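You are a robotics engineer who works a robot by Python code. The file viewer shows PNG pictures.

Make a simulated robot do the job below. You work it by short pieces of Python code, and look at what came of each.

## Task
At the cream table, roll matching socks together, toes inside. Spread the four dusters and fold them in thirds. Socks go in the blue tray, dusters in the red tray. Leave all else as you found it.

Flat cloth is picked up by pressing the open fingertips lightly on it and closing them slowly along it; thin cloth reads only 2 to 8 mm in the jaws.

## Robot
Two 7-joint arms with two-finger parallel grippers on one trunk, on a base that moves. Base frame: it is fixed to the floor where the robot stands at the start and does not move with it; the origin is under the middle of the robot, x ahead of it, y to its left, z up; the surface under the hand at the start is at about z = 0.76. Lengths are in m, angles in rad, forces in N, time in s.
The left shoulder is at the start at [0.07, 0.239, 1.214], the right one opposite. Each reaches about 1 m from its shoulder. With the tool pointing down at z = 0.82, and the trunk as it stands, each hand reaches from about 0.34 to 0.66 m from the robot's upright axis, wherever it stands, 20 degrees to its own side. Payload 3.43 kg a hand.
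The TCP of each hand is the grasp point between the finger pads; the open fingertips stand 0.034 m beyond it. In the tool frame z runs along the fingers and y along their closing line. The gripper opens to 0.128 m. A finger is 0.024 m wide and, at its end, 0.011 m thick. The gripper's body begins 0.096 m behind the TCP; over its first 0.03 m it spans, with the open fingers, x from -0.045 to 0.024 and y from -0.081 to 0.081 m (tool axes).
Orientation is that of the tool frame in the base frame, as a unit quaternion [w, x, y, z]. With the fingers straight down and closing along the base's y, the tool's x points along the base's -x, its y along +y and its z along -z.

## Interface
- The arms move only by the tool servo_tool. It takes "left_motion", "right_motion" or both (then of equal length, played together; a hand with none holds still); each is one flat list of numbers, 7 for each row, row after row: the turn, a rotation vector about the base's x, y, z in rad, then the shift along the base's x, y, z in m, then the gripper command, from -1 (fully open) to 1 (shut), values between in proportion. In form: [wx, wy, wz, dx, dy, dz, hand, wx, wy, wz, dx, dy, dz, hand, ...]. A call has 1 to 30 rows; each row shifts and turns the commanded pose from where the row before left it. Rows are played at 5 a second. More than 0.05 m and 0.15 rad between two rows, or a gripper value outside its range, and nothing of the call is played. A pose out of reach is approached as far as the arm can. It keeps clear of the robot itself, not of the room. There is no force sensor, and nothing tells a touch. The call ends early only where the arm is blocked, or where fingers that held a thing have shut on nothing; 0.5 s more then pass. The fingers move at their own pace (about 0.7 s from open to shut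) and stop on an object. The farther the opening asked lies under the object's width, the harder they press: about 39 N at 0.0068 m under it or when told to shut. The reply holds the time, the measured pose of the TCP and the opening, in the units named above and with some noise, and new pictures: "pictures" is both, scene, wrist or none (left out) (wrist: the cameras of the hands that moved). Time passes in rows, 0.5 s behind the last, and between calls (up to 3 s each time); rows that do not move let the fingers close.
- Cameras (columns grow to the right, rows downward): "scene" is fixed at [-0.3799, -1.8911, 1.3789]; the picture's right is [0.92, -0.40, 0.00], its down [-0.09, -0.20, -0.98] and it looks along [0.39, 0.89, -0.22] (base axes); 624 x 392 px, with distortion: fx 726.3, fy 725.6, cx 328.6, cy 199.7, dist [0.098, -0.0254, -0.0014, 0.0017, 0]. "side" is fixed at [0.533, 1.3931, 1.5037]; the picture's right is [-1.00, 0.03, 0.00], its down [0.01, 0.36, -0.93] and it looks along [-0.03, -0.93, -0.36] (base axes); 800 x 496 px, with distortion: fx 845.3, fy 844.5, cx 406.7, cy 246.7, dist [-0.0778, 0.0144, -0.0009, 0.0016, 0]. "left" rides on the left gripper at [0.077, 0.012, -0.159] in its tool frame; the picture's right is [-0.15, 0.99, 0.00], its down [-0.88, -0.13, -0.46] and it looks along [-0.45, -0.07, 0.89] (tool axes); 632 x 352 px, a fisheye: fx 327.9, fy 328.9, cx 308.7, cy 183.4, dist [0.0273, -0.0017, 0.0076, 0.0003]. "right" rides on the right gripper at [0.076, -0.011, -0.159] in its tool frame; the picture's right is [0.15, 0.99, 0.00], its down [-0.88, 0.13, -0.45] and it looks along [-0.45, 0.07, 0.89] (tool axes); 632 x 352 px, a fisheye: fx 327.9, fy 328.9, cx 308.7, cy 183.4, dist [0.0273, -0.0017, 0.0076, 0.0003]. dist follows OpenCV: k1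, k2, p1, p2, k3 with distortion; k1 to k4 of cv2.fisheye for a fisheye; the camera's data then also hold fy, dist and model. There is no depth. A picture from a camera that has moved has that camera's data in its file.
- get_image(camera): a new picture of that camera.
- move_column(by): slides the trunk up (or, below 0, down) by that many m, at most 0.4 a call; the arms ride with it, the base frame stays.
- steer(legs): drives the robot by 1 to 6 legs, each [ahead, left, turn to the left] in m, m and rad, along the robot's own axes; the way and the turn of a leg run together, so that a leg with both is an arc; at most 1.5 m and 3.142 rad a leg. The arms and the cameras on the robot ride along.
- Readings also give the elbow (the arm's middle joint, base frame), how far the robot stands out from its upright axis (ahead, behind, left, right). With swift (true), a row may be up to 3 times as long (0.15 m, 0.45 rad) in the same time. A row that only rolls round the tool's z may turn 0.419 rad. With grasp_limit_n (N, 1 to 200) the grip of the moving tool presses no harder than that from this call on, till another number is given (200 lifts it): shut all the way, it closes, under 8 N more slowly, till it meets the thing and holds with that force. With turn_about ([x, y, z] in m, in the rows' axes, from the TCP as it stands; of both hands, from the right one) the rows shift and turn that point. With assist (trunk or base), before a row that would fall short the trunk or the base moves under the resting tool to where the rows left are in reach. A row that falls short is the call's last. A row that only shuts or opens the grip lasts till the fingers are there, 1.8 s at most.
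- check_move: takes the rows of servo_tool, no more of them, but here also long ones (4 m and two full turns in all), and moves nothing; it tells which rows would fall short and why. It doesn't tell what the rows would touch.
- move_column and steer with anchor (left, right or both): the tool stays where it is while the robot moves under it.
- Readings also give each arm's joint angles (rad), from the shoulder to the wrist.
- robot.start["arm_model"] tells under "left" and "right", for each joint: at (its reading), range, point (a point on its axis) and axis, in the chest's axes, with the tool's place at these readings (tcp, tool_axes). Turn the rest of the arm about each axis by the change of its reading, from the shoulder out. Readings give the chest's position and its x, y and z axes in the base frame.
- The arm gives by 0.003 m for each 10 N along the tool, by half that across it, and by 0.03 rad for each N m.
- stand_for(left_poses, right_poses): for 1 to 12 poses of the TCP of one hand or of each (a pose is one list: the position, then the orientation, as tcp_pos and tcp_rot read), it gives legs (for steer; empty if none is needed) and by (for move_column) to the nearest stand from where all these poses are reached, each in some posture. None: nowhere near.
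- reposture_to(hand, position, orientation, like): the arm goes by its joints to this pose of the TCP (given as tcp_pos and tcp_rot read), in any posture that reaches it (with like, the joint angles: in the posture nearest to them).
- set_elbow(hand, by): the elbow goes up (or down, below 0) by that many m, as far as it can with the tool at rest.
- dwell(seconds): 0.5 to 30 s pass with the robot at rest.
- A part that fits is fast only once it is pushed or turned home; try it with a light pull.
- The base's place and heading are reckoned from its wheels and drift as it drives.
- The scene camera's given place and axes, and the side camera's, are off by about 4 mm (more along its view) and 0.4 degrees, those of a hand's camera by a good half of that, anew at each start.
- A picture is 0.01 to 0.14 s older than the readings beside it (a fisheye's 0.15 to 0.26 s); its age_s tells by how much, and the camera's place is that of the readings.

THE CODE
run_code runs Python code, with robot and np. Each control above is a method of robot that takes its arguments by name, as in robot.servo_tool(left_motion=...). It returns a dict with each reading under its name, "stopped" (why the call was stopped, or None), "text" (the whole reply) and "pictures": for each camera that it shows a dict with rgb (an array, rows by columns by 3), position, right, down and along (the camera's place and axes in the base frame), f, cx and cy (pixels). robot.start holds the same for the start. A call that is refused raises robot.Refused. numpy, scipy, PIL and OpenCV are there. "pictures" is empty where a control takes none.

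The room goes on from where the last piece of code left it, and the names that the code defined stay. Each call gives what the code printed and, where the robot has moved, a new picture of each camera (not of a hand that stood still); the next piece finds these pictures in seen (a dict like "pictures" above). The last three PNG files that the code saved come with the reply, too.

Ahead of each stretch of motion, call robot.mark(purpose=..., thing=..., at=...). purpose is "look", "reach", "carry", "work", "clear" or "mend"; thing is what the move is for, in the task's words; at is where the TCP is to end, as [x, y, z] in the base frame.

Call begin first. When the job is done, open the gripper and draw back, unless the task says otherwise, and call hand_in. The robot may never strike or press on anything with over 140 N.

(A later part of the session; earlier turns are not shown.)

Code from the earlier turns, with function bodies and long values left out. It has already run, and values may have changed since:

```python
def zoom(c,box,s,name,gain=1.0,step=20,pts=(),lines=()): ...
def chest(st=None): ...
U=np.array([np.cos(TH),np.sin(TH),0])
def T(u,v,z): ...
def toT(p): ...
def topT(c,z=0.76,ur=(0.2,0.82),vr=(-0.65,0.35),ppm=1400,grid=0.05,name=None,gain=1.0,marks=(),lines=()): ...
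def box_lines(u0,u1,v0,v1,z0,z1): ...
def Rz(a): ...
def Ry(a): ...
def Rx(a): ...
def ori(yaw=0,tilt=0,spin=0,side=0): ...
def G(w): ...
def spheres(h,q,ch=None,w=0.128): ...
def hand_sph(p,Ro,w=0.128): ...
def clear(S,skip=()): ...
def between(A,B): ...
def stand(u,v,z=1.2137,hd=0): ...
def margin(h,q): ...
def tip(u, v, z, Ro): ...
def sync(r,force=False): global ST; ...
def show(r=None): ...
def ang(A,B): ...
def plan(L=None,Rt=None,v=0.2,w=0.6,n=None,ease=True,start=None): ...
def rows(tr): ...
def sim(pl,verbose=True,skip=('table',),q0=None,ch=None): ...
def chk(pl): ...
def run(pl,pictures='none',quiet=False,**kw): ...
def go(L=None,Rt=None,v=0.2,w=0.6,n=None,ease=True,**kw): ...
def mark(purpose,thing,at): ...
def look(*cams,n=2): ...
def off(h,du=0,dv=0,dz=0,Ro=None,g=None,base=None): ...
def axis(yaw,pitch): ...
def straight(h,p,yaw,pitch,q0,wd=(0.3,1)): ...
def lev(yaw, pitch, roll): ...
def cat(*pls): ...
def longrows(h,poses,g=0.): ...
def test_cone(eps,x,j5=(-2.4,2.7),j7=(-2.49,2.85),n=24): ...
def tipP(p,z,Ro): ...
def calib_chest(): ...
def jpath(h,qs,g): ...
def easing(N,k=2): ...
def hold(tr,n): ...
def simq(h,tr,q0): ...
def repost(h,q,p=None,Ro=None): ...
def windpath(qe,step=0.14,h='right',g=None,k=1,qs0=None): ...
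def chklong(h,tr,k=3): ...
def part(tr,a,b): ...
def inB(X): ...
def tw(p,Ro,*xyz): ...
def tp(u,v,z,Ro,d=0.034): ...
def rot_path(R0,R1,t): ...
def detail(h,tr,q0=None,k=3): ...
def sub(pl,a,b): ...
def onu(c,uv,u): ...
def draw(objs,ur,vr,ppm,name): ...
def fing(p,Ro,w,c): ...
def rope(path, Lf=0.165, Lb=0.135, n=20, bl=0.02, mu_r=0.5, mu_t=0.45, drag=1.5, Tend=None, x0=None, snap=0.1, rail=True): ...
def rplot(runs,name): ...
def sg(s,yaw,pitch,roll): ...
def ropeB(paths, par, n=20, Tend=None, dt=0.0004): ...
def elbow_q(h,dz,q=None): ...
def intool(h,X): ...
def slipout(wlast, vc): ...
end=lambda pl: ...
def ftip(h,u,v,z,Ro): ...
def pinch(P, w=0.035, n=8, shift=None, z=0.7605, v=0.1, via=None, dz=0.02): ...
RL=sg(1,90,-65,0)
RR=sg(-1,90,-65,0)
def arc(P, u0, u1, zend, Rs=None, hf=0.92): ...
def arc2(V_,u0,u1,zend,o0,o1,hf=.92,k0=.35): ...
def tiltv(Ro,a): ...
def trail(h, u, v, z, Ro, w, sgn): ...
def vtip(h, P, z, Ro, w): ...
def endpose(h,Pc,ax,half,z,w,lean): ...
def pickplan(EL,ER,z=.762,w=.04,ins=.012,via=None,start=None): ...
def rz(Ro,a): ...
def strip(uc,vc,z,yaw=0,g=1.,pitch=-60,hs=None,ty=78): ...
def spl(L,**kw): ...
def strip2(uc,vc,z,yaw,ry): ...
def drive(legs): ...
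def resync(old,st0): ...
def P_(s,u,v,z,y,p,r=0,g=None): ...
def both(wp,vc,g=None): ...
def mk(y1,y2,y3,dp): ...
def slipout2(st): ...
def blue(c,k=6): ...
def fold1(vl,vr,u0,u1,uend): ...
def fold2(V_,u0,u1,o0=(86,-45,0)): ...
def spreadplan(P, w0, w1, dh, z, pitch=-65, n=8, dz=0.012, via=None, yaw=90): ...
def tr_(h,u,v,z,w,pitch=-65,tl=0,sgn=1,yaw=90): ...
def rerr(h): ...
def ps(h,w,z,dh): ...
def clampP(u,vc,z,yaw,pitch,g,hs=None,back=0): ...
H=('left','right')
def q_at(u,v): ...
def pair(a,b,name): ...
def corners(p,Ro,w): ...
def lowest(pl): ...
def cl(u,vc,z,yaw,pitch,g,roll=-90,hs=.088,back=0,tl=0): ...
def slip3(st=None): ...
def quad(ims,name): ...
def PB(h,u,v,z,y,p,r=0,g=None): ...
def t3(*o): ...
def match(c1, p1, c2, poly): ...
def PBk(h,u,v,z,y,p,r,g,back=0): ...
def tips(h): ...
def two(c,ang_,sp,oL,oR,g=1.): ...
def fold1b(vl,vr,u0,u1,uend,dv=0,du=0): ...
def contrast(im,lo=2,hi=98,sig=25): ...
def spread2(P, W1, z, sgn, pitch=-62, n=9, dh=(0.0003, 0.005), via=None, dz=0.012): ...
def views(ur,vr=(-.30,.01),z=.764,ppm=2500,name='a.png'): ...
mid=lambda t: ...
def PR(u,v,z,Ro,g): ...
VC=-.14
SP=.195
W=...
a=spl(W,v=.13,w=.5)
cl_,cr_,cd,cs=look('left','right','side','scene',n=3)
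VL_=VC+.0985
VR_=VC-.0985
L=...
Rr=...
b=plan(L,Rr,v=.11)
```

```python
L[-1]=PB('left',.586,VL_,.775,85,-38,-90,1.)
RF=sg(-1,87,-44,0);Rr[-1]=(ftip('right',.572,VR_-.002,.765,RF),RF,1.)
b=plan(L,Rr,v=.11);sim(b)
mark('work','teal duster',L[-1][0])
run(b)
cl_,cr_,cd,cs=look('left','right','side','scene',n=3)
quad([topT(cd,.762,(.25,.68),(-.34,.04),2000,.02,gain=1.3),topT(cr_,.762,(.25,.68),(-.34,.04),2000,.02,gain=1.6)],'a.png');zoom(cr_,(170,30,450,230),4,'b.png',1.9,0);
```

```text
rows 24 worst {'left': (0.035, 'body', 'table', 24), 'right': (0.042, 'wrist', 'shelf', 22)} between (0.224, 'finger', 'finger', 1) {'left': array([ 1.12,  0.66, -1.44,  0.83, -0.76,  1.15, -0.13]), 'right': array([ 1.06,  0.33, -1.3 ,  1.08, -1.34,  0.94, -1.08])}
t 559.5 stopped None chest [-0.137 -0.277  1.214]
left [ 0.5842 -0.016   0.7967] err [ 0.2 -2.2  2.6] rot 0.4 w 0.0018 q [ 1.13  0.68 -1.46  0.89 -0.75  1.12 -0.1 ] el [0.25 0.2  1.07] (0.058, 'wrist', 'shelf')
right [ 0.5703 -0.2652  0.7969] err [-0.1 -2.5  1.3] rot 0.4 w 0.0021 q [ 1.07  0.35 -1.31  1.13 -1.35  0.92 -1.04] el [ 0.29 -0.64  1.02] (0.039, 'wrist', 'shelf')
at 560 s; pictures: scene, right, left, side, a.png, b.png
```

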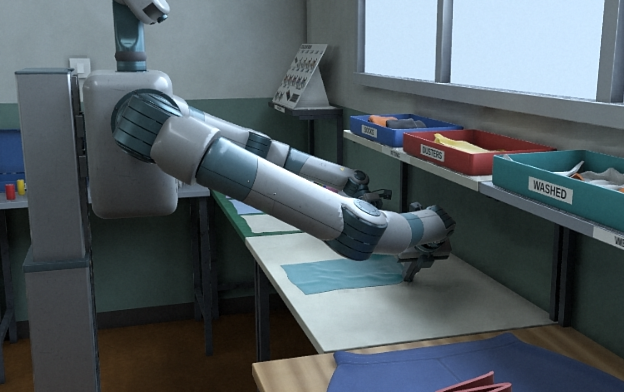

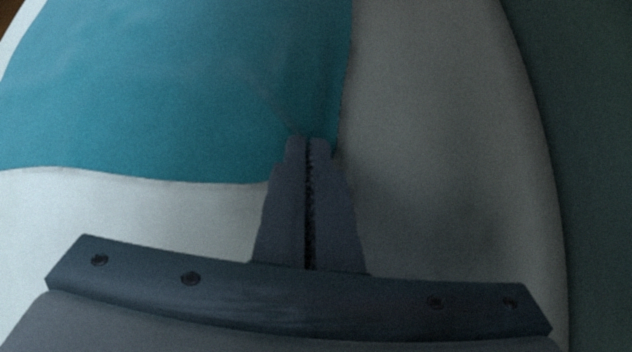

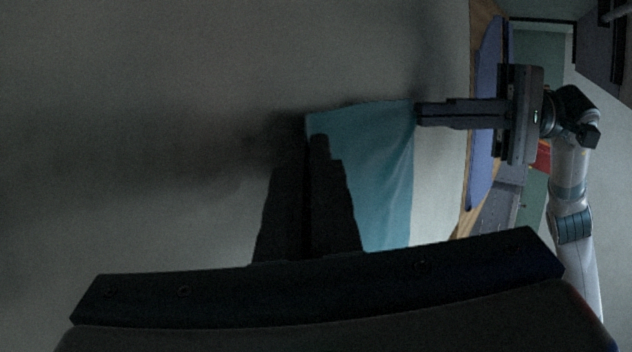

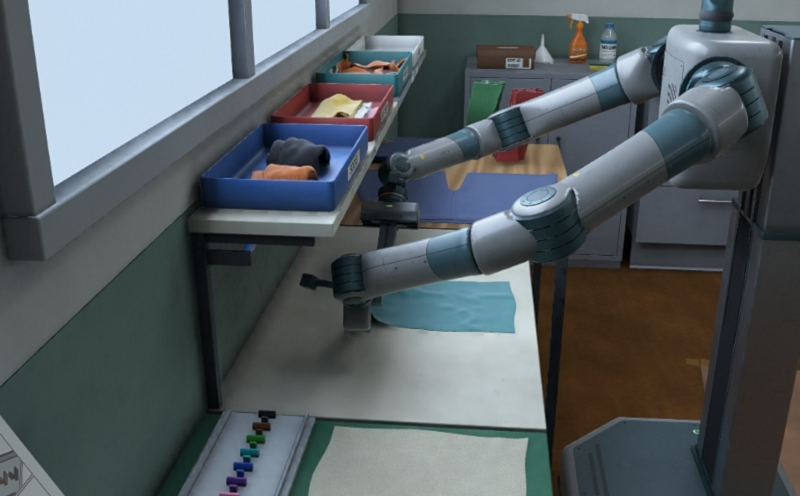

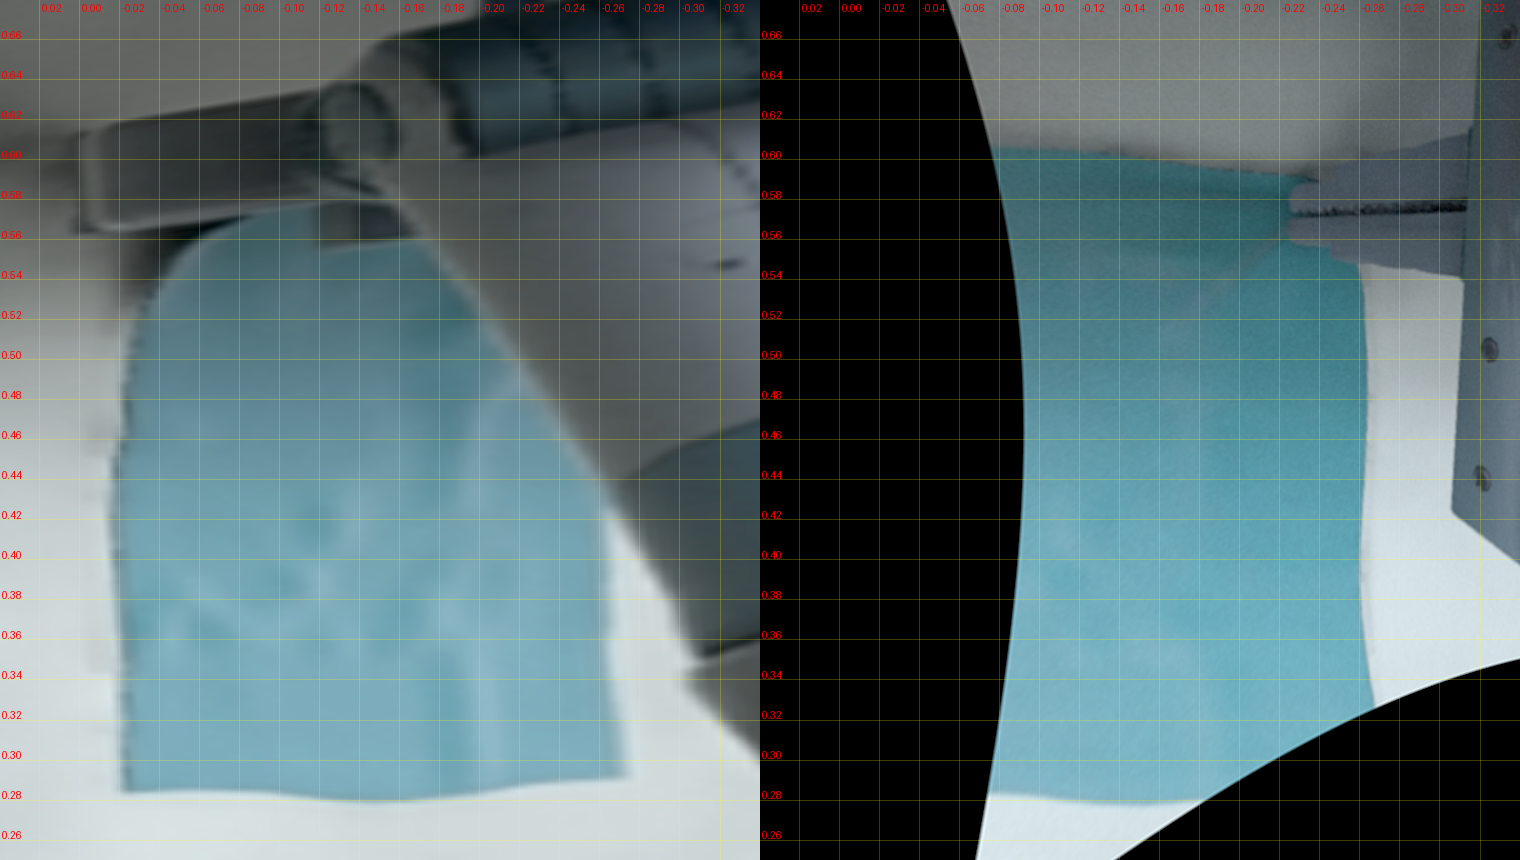

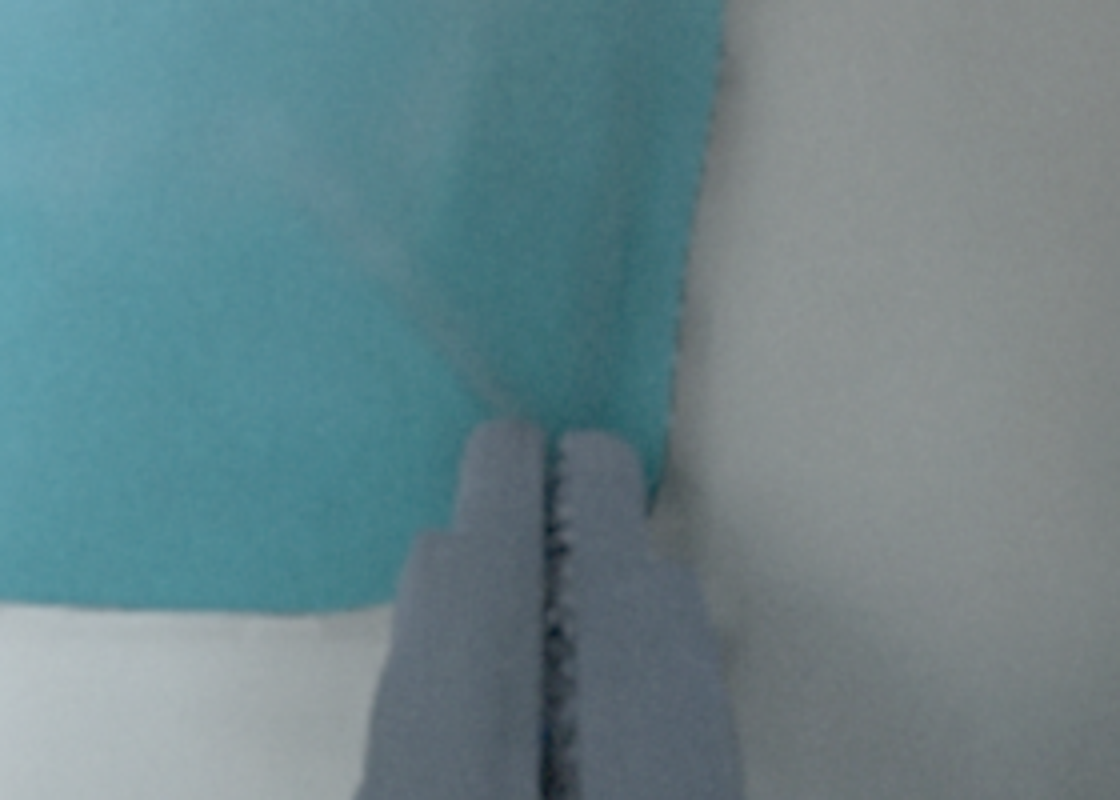

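```python
o=slip3()
p=ftip('right',.572,VR_-.002,.7607,RF)
yv=RF[:,1]*np.sign(RF[:,1]@U)
a=plan([o[0][0]],[(p,RF,1.)],n=3,ease=False)
b=plan([o[0][1]],[(p+yv*.0135,RF,G(.029))],n=6,ease=False,start=end(a))
L=[PB('left',.545,-.012,.80,86,-40,-62,G(.034)),PB('left',.45,-.025,.805,88,-48,-35,G(.034)),(ftip('left',.3065,-.039,.795,RL),RL,G(.034))]
Rr=[off('right',dz=.013,du=-.002,base=end(b)['right']),PB('right',.45,-.25,.795,88,-50,0,G(.033)),(ftip('right',.313,-.252,.795,RR),RR,G(.034))]
L=[off('left',dz=.006,dv=.006,du=-.004,base=end(b)['left'])]+L[1:]
c=plan(L,Rr,v=.17,w=.7,start=end(b));sim(cat(a,b,c));print(lowest(c))
mark('clear','teal duster',end(b)['left'][0]);run(cat(a,b),quiet=True)
mark('reach','teal duster',ftip('left',.3065,-.043,.7605,RL));run(c)
cl_,cr_,cd,cs=look('left','right','side','scene',n=4)
quad([topT(cl_,.762,(.25,.68),(-.34,.04),2000,.02,gain=1.4),topT(cr_,.762,(.25,.68),(-.34,.04),2000,.02,gain=1.4)],'a.png');zoom(cd,(340,250,540,350),5,'b.png',1.3,0);
```

```text
rows 23 worst {'left': (0.027, 'wrist', 'shelf', 13), 'right': (0.024, 'wrist', 'shelf', 12)} between (0.181, 'cam', 'cam', 23) {'left': array([ 1.14,  1.16, -1.57,  2.15, -1.67,  0.98, -0.64]), 'right': array([ 1.15,  0.51, -1.56,  2.08, -1.99,  1.14, -0.01])}
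{'left': [0.777, 0.783, 0.783, 0.783, 0.783, 0.783, 0.784, 0.784, 0.785, 0.787, 0.788, 0.789, 0.791, 0.792, 0.793], 'right': [0.759, 0.772, 0.776, 0.779, 0.781, 0.782, 0.783, 0.784, 0.785, 0.786, 0.788, 0.789, 0.791, 0.793, 0.793]}
t 565.3 stopped None chest [-0.139 -0.277  1.214]
left [ 0.3063 -0.0249  0.8322] err [-0.5 -1.2  3.1] rot 0.5 w 0.0348 q [ 1.18  1.17 -1.6   2.17 -1.68  0.96 -0.62] el [0.11 0.34 1.14] (0.202, 'wrist', 'shelf')
right [ 0.313  -0.2668  0.8303] err [ 0.3 -2.6  1.1] rot 0.5 w 0.0351 q [ 1.18  0.52 -1.6   2.1  -2.    1.11  0.02] el [ 0.28 -0.7   1.07] (0.196, 'wrist', 'shelf')
at 565 s; pictures: scene, right, left, side, a.png, b.png
```

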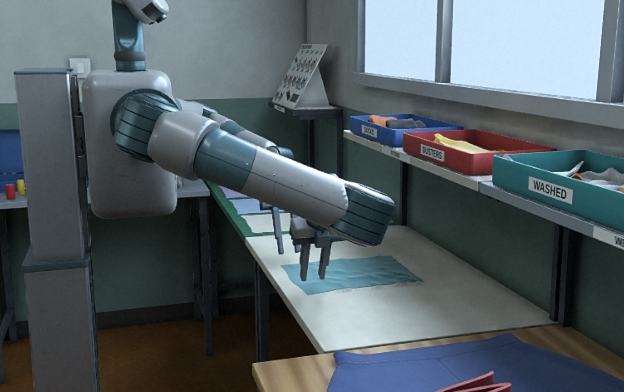

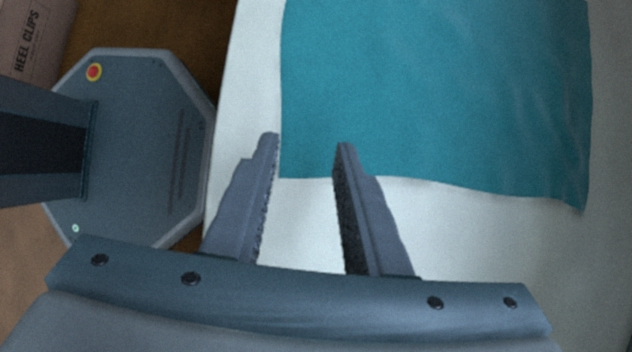

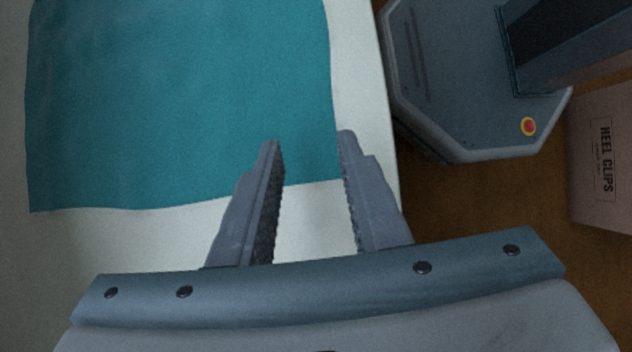

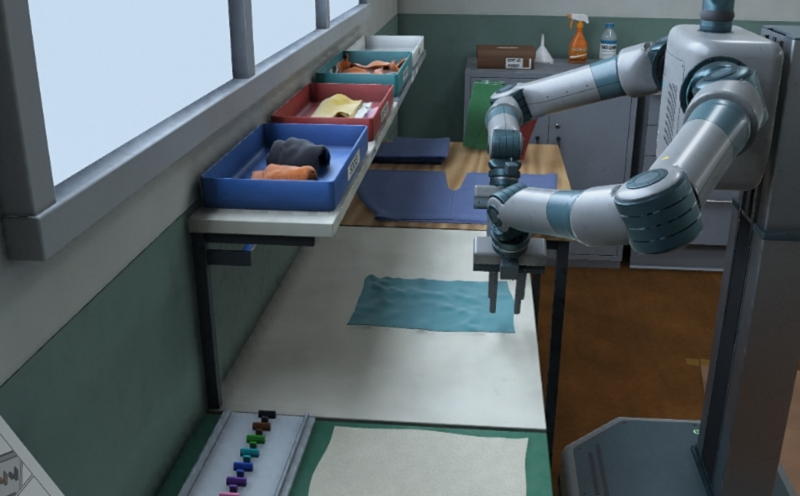

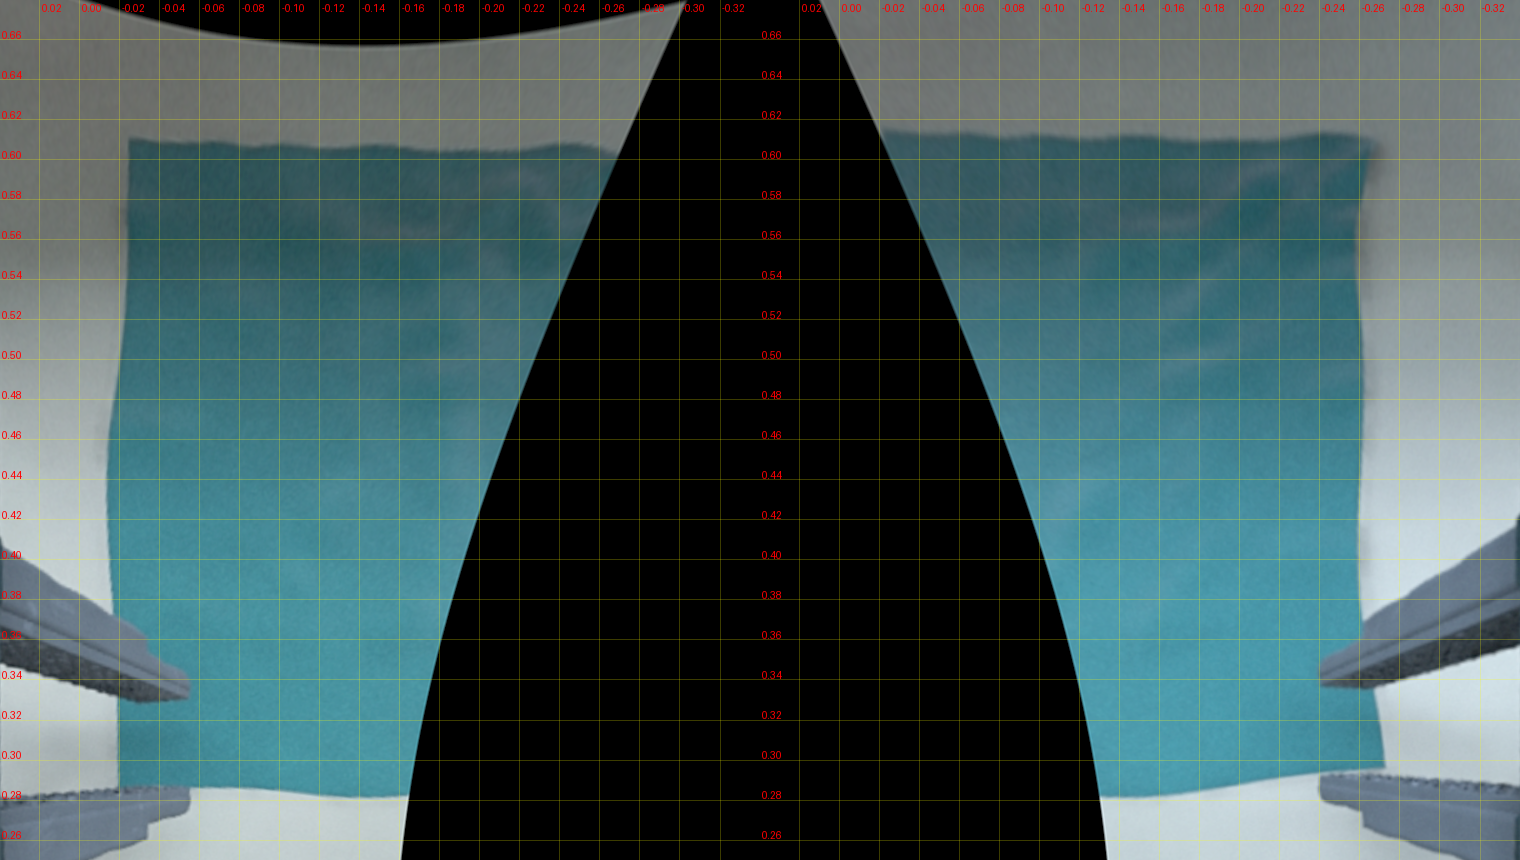

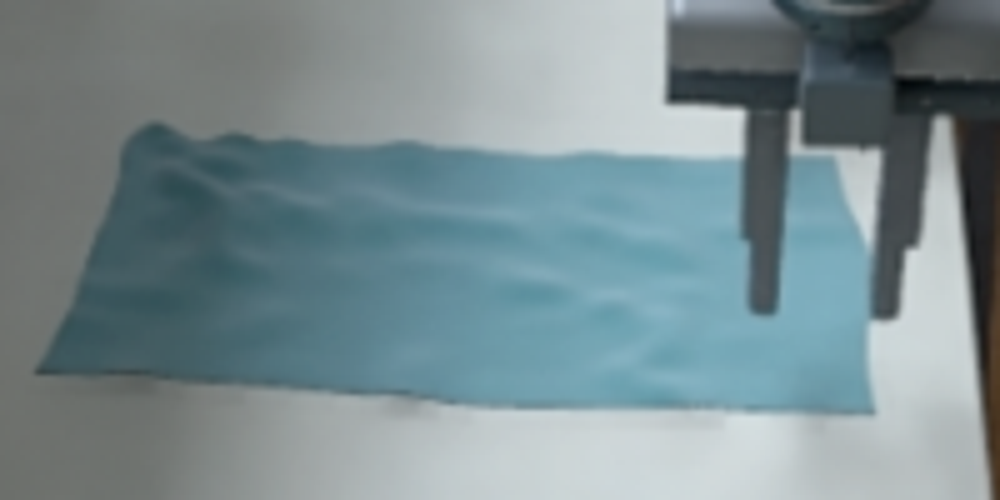

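```python
import inspect
cl_,cr_,cd,cs=look('left','right','side','scene',n=3)
views((.24,.66),(-.32,.03),z=.762,ppm=1700)
from PIL import Image
Image.fromarray(cd['rgb'].astype(np.uint8)).save('b.png')
Image.fromarray(np.concatenate([cl_['rgb'],cr_['rgb']],0).astype(np.uint8)).save('c.png')
print(tips('left'),tips('right'))
```

```text
[ 0.3065     -0.039       0.80007142] [ 0.313      -0.252       0.80007142]
at 565 s; pictures: a.png, b.png, c.png
```

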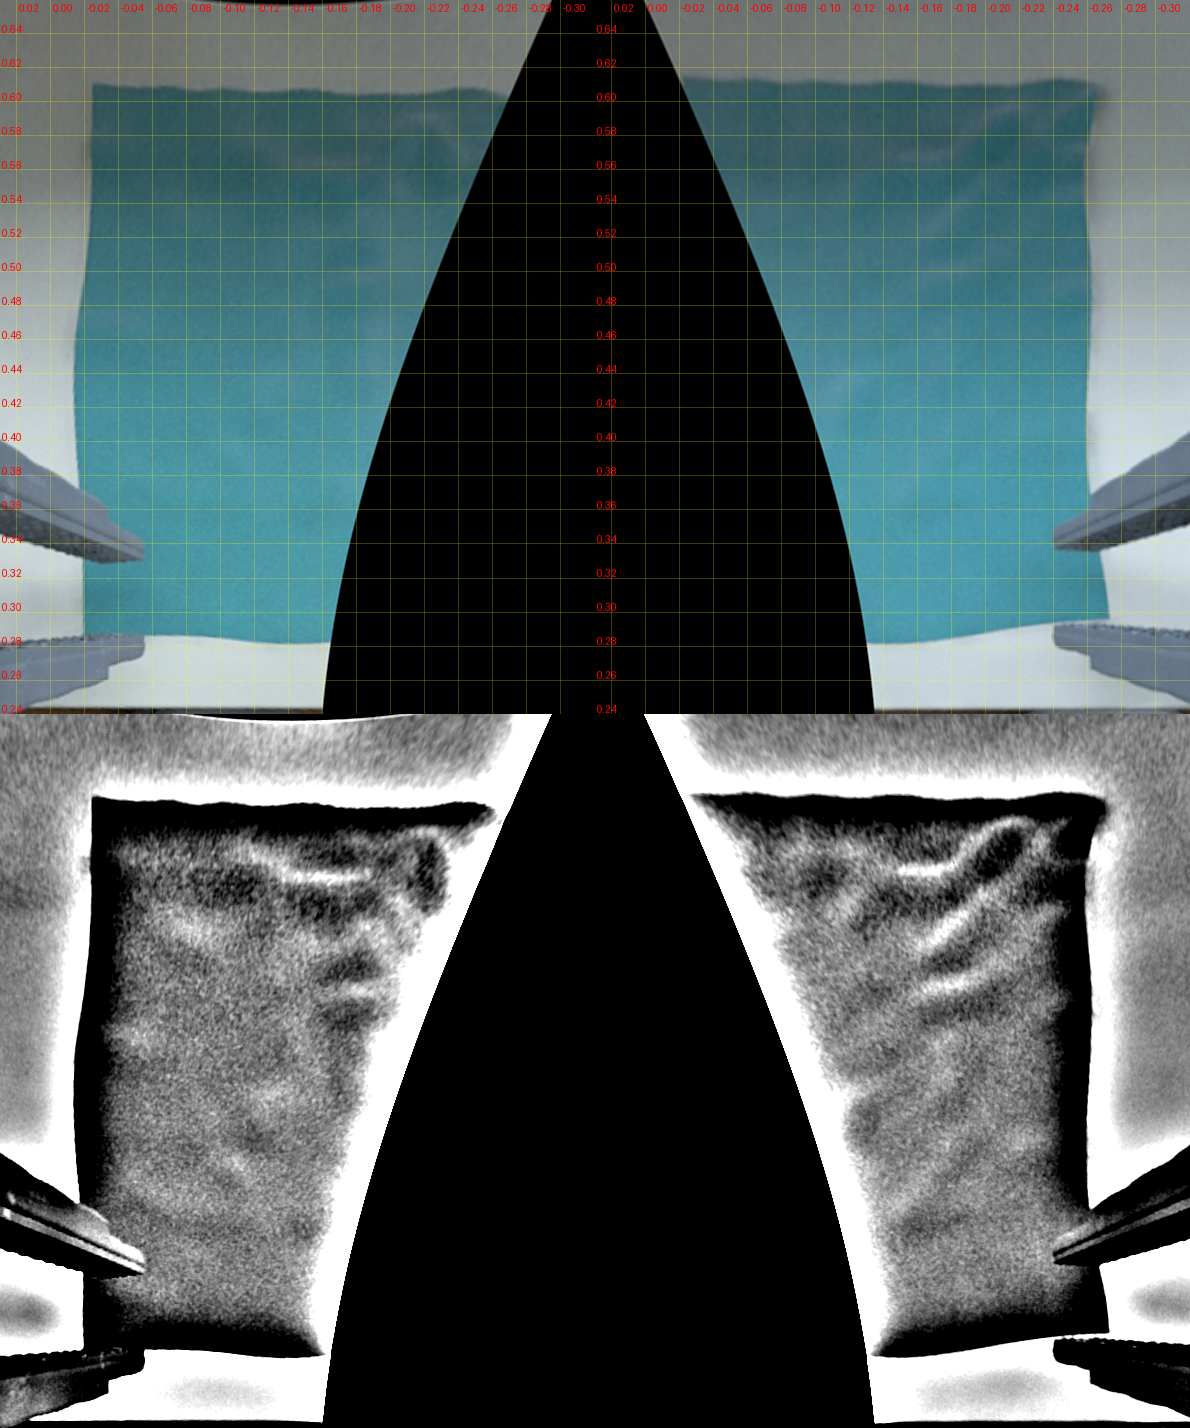

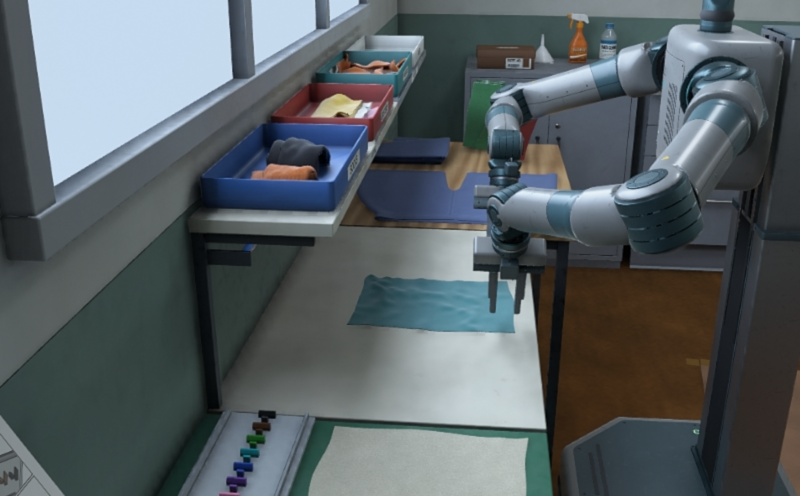

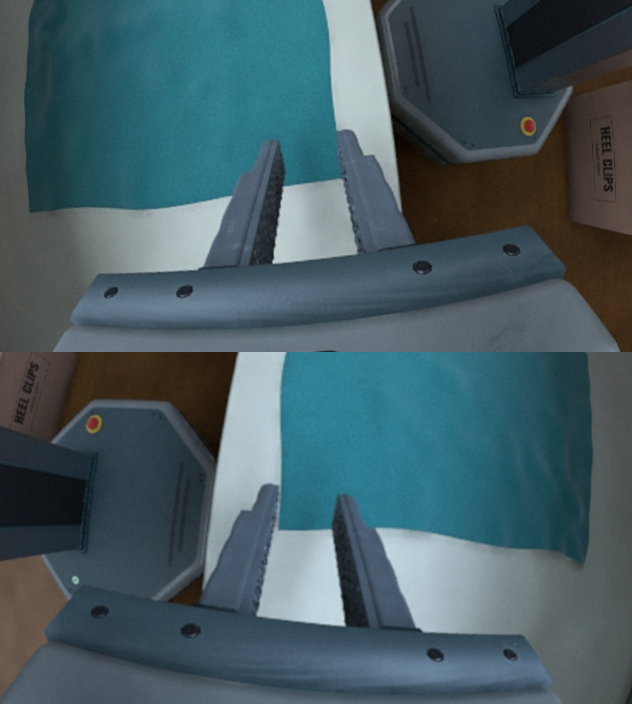

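```python
a,b,c=pinch({'left':(.3085,-.043,RL),'right':(.3165,-.248,RR)},w=.034,shift={h:(.0155,0) for h in H},dz=.012)
pl=cat(a,b,c);sim(pl)
mark('reach','teal duster',pl['left'][0][-1])
r=run(pl)
print(tips('left'),tips('right'))
```

```text
rows 15 worst {'left': (0.106, 'body', 'table', 6), 'right': (0.107, 'body', 'table', 6)} between (0.173, 'cam', 'cam', 3) {'left': array([ 1.13,  1.1 , -1.62,  2.05, -1.68,  0.92, -0.68]), 'right': array([ 1.14,  0.49, -1.62,  1.98, -1.99,  1.05, -0.07])}
t 568.5 stopped None chest [-0.14  -0.277  1.214]
left [ 0.3231 -0.0296  0.798 ] err [-1.2 -2.   3.4] rot 0.6 w 0.0081 q [ 1.15  1.11 -1.64  2.08 -1.7   0.91 -0.66] el [0.13 0.33 1.12] (0.191, 'wrist', 'shelf')
right [ 0.3304 -0.2614  0.7988] err [-1.3 -1.3  4.1] rot 0.4 w 0.0026 q [ 1.14  0.5  -1.61  2.   -2.    1.07 -0.05] el [ 0.28 -0.7   1.05] (0.183, 'wrist', 'shelf')
[ 0.324      -0.043       0.76557142] [ 0.332      -0.248       0.76557142]
at 569 s; pictures: scene, right, left, side
```

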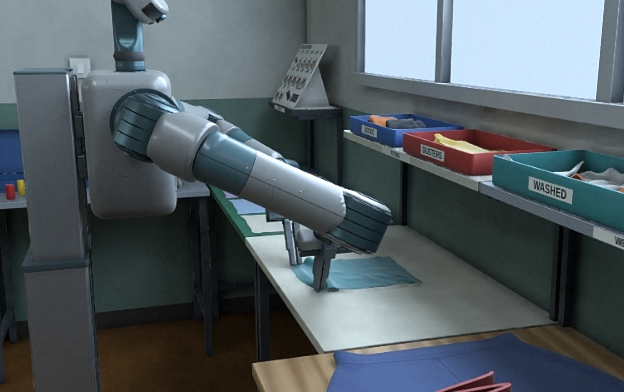

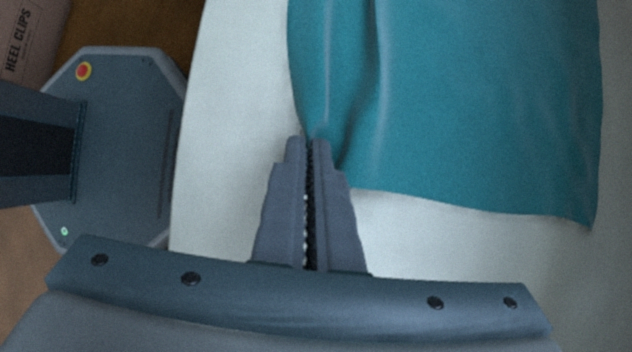

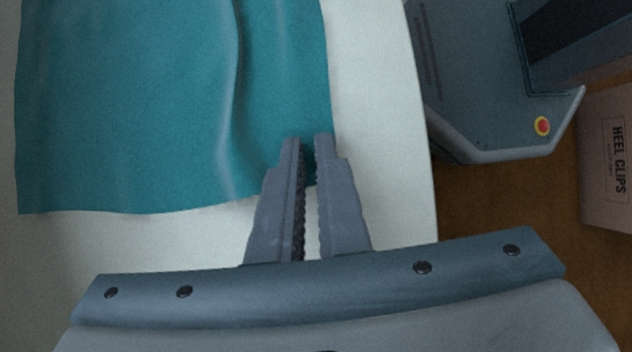

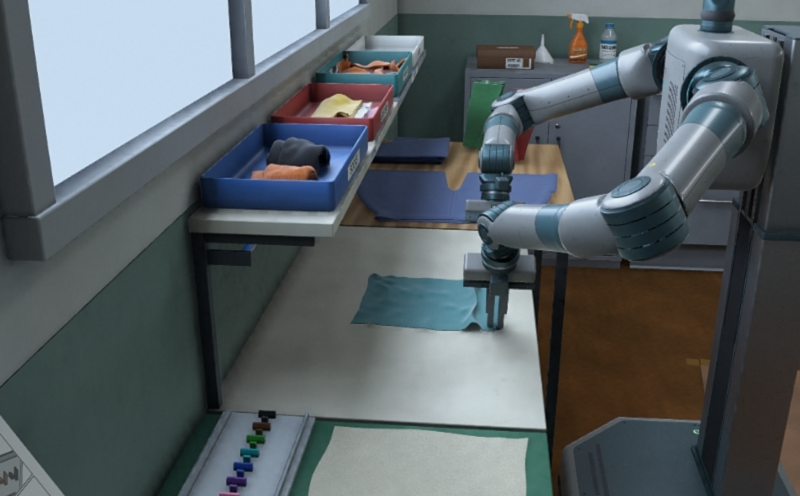

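```python
cl_,cr_,cd,cs=look('left','right','side','scene',n=4)
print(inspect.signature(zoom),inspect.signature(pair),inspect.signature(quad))
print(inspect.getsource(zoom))
r=robot.get_image('left');print(r['text'])
def crop(c,x0,y0,x1,y1,s,gain=1.5):
    im=np.clip(c['rgb'][y0:y1,x0:x1].astype(float)*gain,0,255).astype(np.uint8)
    return np.array(Image.fromarray(im).resize(((x1-x0)*s,(y1-y0)*s),Image.BICUBIC))
Image.fromarray(np.concatenate([crop(cl_,200,80,380,240,4),crop(cr_,240,80,420,240,4)],1)).save('a.png')
Image.fromarray(crop(cd,440,260,540,350,8)).save('b.png')
```

```text
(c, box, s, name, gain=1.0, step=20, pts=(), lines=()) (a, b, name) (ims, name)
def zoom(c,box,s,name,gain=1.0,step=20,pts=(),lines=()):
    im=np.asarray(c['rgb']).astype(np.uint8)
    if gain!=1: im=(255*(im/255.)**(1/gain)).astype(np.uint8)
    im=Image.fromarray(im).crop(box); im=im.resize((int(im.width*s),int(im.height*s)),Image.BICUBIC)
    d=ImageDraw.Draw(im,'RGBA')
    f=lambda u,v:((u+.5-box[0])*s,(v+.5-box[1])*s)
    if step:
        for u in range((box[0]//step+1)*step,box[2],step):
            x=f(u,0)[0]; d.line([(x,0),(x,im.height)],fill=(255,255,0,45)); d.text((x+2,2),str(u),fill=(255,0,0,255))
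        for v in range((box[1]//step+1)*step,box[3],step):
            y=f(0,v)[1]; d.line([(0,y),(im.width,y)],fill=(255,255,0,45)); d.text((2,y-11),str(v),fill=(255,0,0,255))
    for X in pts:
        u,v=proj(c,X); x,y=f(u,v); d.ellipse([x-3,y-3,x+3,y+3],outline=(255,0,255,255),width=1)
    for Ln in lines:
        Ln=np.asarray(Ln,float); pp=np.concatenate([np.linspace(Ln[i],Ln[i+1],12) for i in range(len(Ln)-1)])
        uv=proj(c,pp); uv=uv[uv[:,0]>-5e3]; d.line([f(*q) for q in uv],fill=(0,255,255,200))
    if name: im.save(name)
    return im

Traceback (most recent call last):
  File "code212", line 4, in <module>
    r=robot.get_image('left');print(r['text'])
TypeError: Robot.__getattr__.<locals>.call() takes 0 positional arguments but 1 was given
at 569 s; pictures: none, as the robot has not moved
```

```python
r=robot.get_image(camera='left');print(r['text'])
pair(zoom(cl_,(200,80,380,240),4,None,1.5,0),zoom(cr_,(240,80,420,240),4,None,1.5,0),'a.png')
zoom(cd,(440,260,540,350),8,'b.png',1.3,0);
```

```text
taken
at 569 s; pictures: a.png, b.png
```

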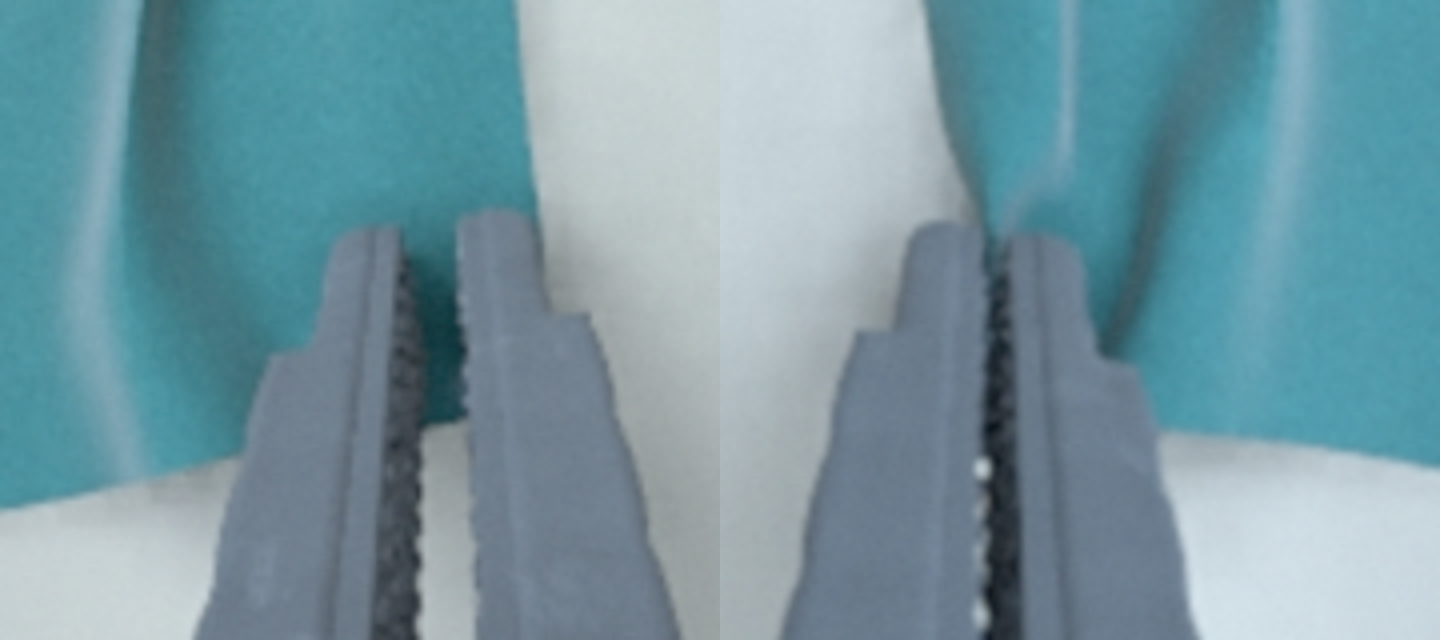

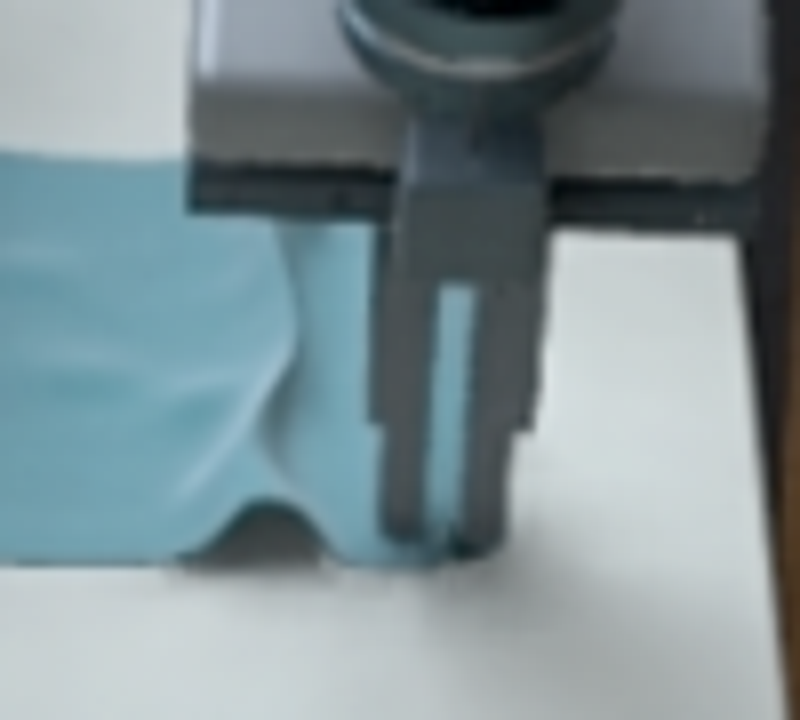

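```python
W=arc2({'left':(-.043,-.040),'right':(-.248,-.243)},.328,.450,.770,(90,-65,0),(90,-65,0))
for h,du in(('left',-.003),('right',.003)):
    W[h]=[(p+T(du,0,0),Ro,g) for p,Ro,g in W[h]]
ARC=W
pl=plan(W['left'][:1],W['right'][:1],n=3)
mark('work','teal duster',W['left'][-1][0])
r=run(pl)
cl_,cr_,cd=look('left','right','side',n=3)
pair(zoom(cl_,(200,80,380,240),4,None,1.5,0),zoom(cr_,(240,80,420,240),4,None,1.5,0),'a.png')
zoom(cd,(420,240,540,350),7,'b.png',1.3,0);
```

```text
t 570.4 stopped None chest [-0.139 -0.277  1.214]
left [ 0.3367 -0.0281  0.8269] err [-1.  -1.   2.7] rot 0.5 w 0.0078 q [ 1.2   1.11 -1.61  2.08 -1.64  0.96 -0.67] el [0.13 0.33 1.13] (0.173, 'wrist', 'shelf')
right [ 0.343  -0.2608  0.8258] err [-0.1 -1.5  1.5] rot 0.5 w 0.0026 q [ 1.2   0.49 -1.6   2.   -1.94  1.09 -0.06] el [ 0.29 -0.69  1.07] (0.167, 'wrist', 'shelf')
at 571 s; pictures: scene, right, left, side, a.png, b.png
```

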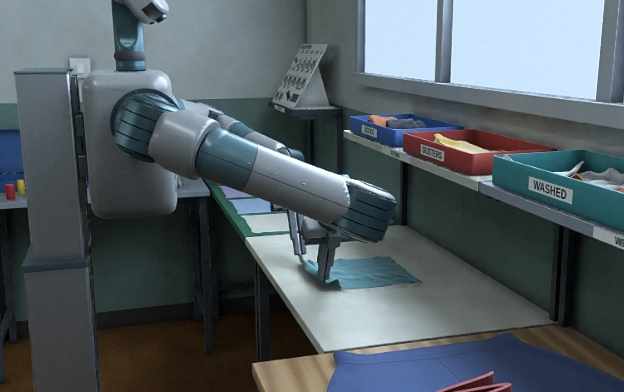

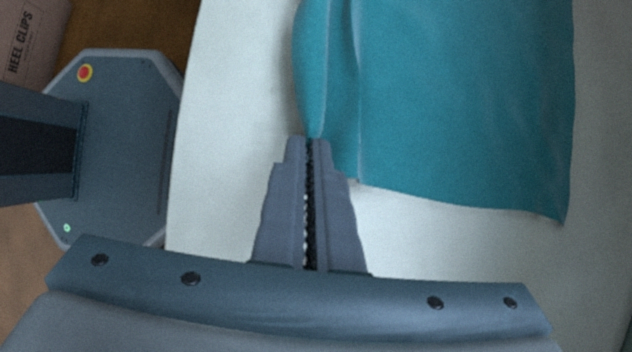

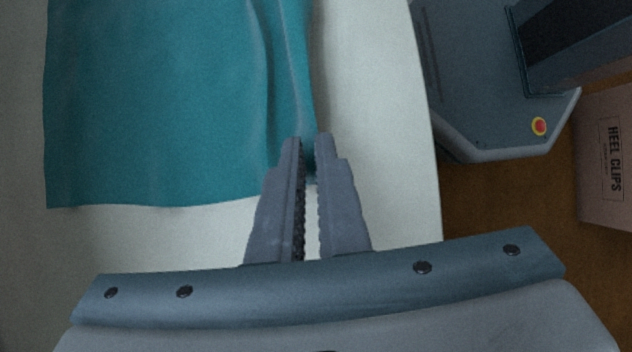

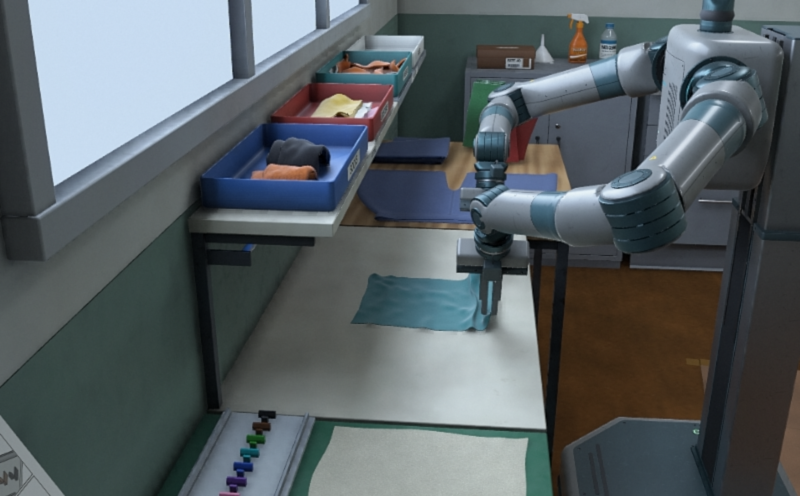

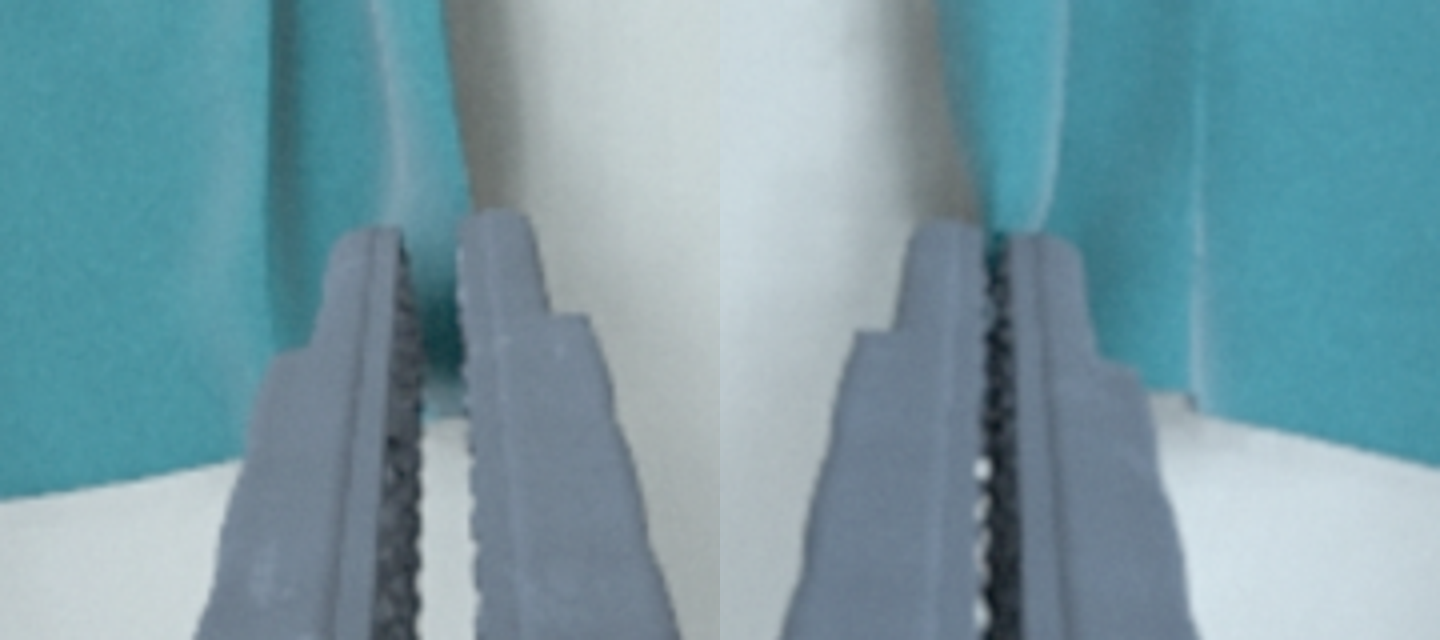

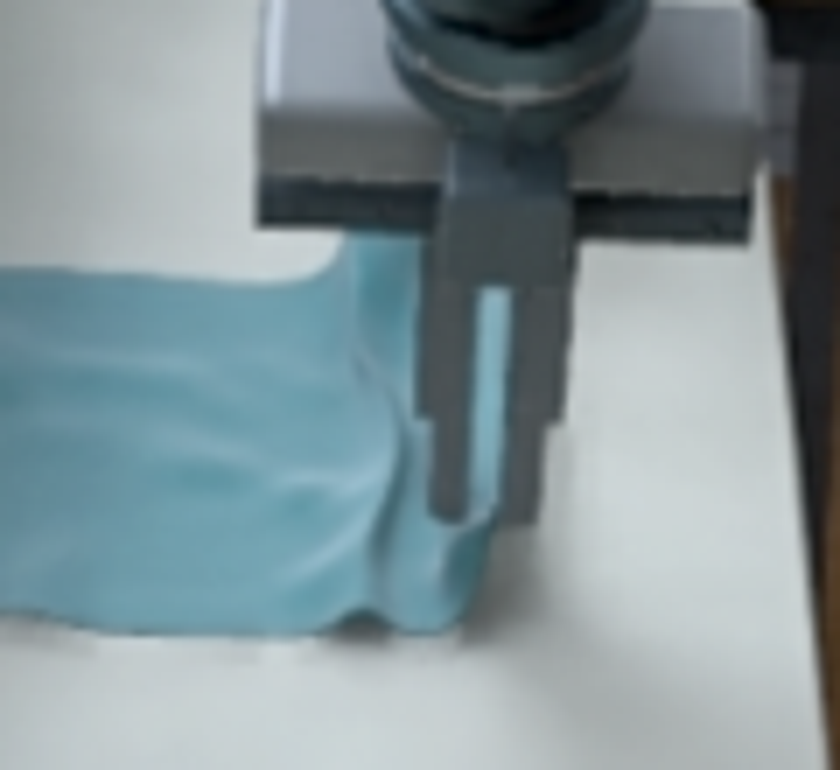

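```python
Wl=arc2({'left':(-.043,-.044),'right':(-.248,-.243)},.322,.481,.770,(90,-65,0),(90,-65,0),hf=.88)['left']
Wr=arc2({'left':(-.043,-.044),'right':(-.248,-.243)},.331,.452,.770,(90,-65,0),(90,-65,0),hf=.95)['right']
pl=plan(Wl[1:],Wr[1:],v=.11);sim(pl);print(lowest(pl))
r=run(pl)
cl_,cr_,cd=look('left','right','side',n=3)
views((.34,.64),(-.31,.02),z=.764,ppm=1800)
zoom(cd,(340,240,520,350),6,'b.png',1.3,0);
```

```text
rows 10 worst {'left': (0.033, 'wrist', 'shelf', 9), 'right': (0.06, 'wrist', 'shelf', 9)} between (0.168, 'cam', 'cam', 10) {'left': array([ 1.22,  0.85, -1.55,  1.54, -1.43,  1.05, -0.99]), 'right': array([ 1.2 ,  0.4 , -1.56,  1.6 , -1.74,  1.05, -0.42])}
{'left': [0.788, 0.799, 0.815, 0.826, 0.833, 0.832, 0.825, 0.813, 0.797, 0.778, 0.768], 'right': [0.788, 0.795, 0.806, 0.815, 0.821, 0.82, 0.815, 0.805, 0.792, 0.776, 0.768]}
t 573.0 stopped None chest [-0.138 -0.277  1.214]
left [ 0.4804 -0.0303  0.8066] err [-0.9 -1.7  2.5] rot 0.4 w 0.0078 q [ 1.22  0.87 -1.55  1.58 -1.44  1.04 -0.97] el [0.21 0.27 1.11] (0.037, 'wrist', 'shelf')
right [ 0.4518 -0.2574  0.8053] err [ 0.1 -2.2  1.1] rot 0.5 w 0.0026 q [ 1.2   0.41 -1.55  1.62 -1.76  1.06 -0.39] el [ 0.3  -0.66  1.07] (0.065, 'wrist', 'shelf')
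at 573 s; pictures: scene, right, left, side, a.png, b.png
```

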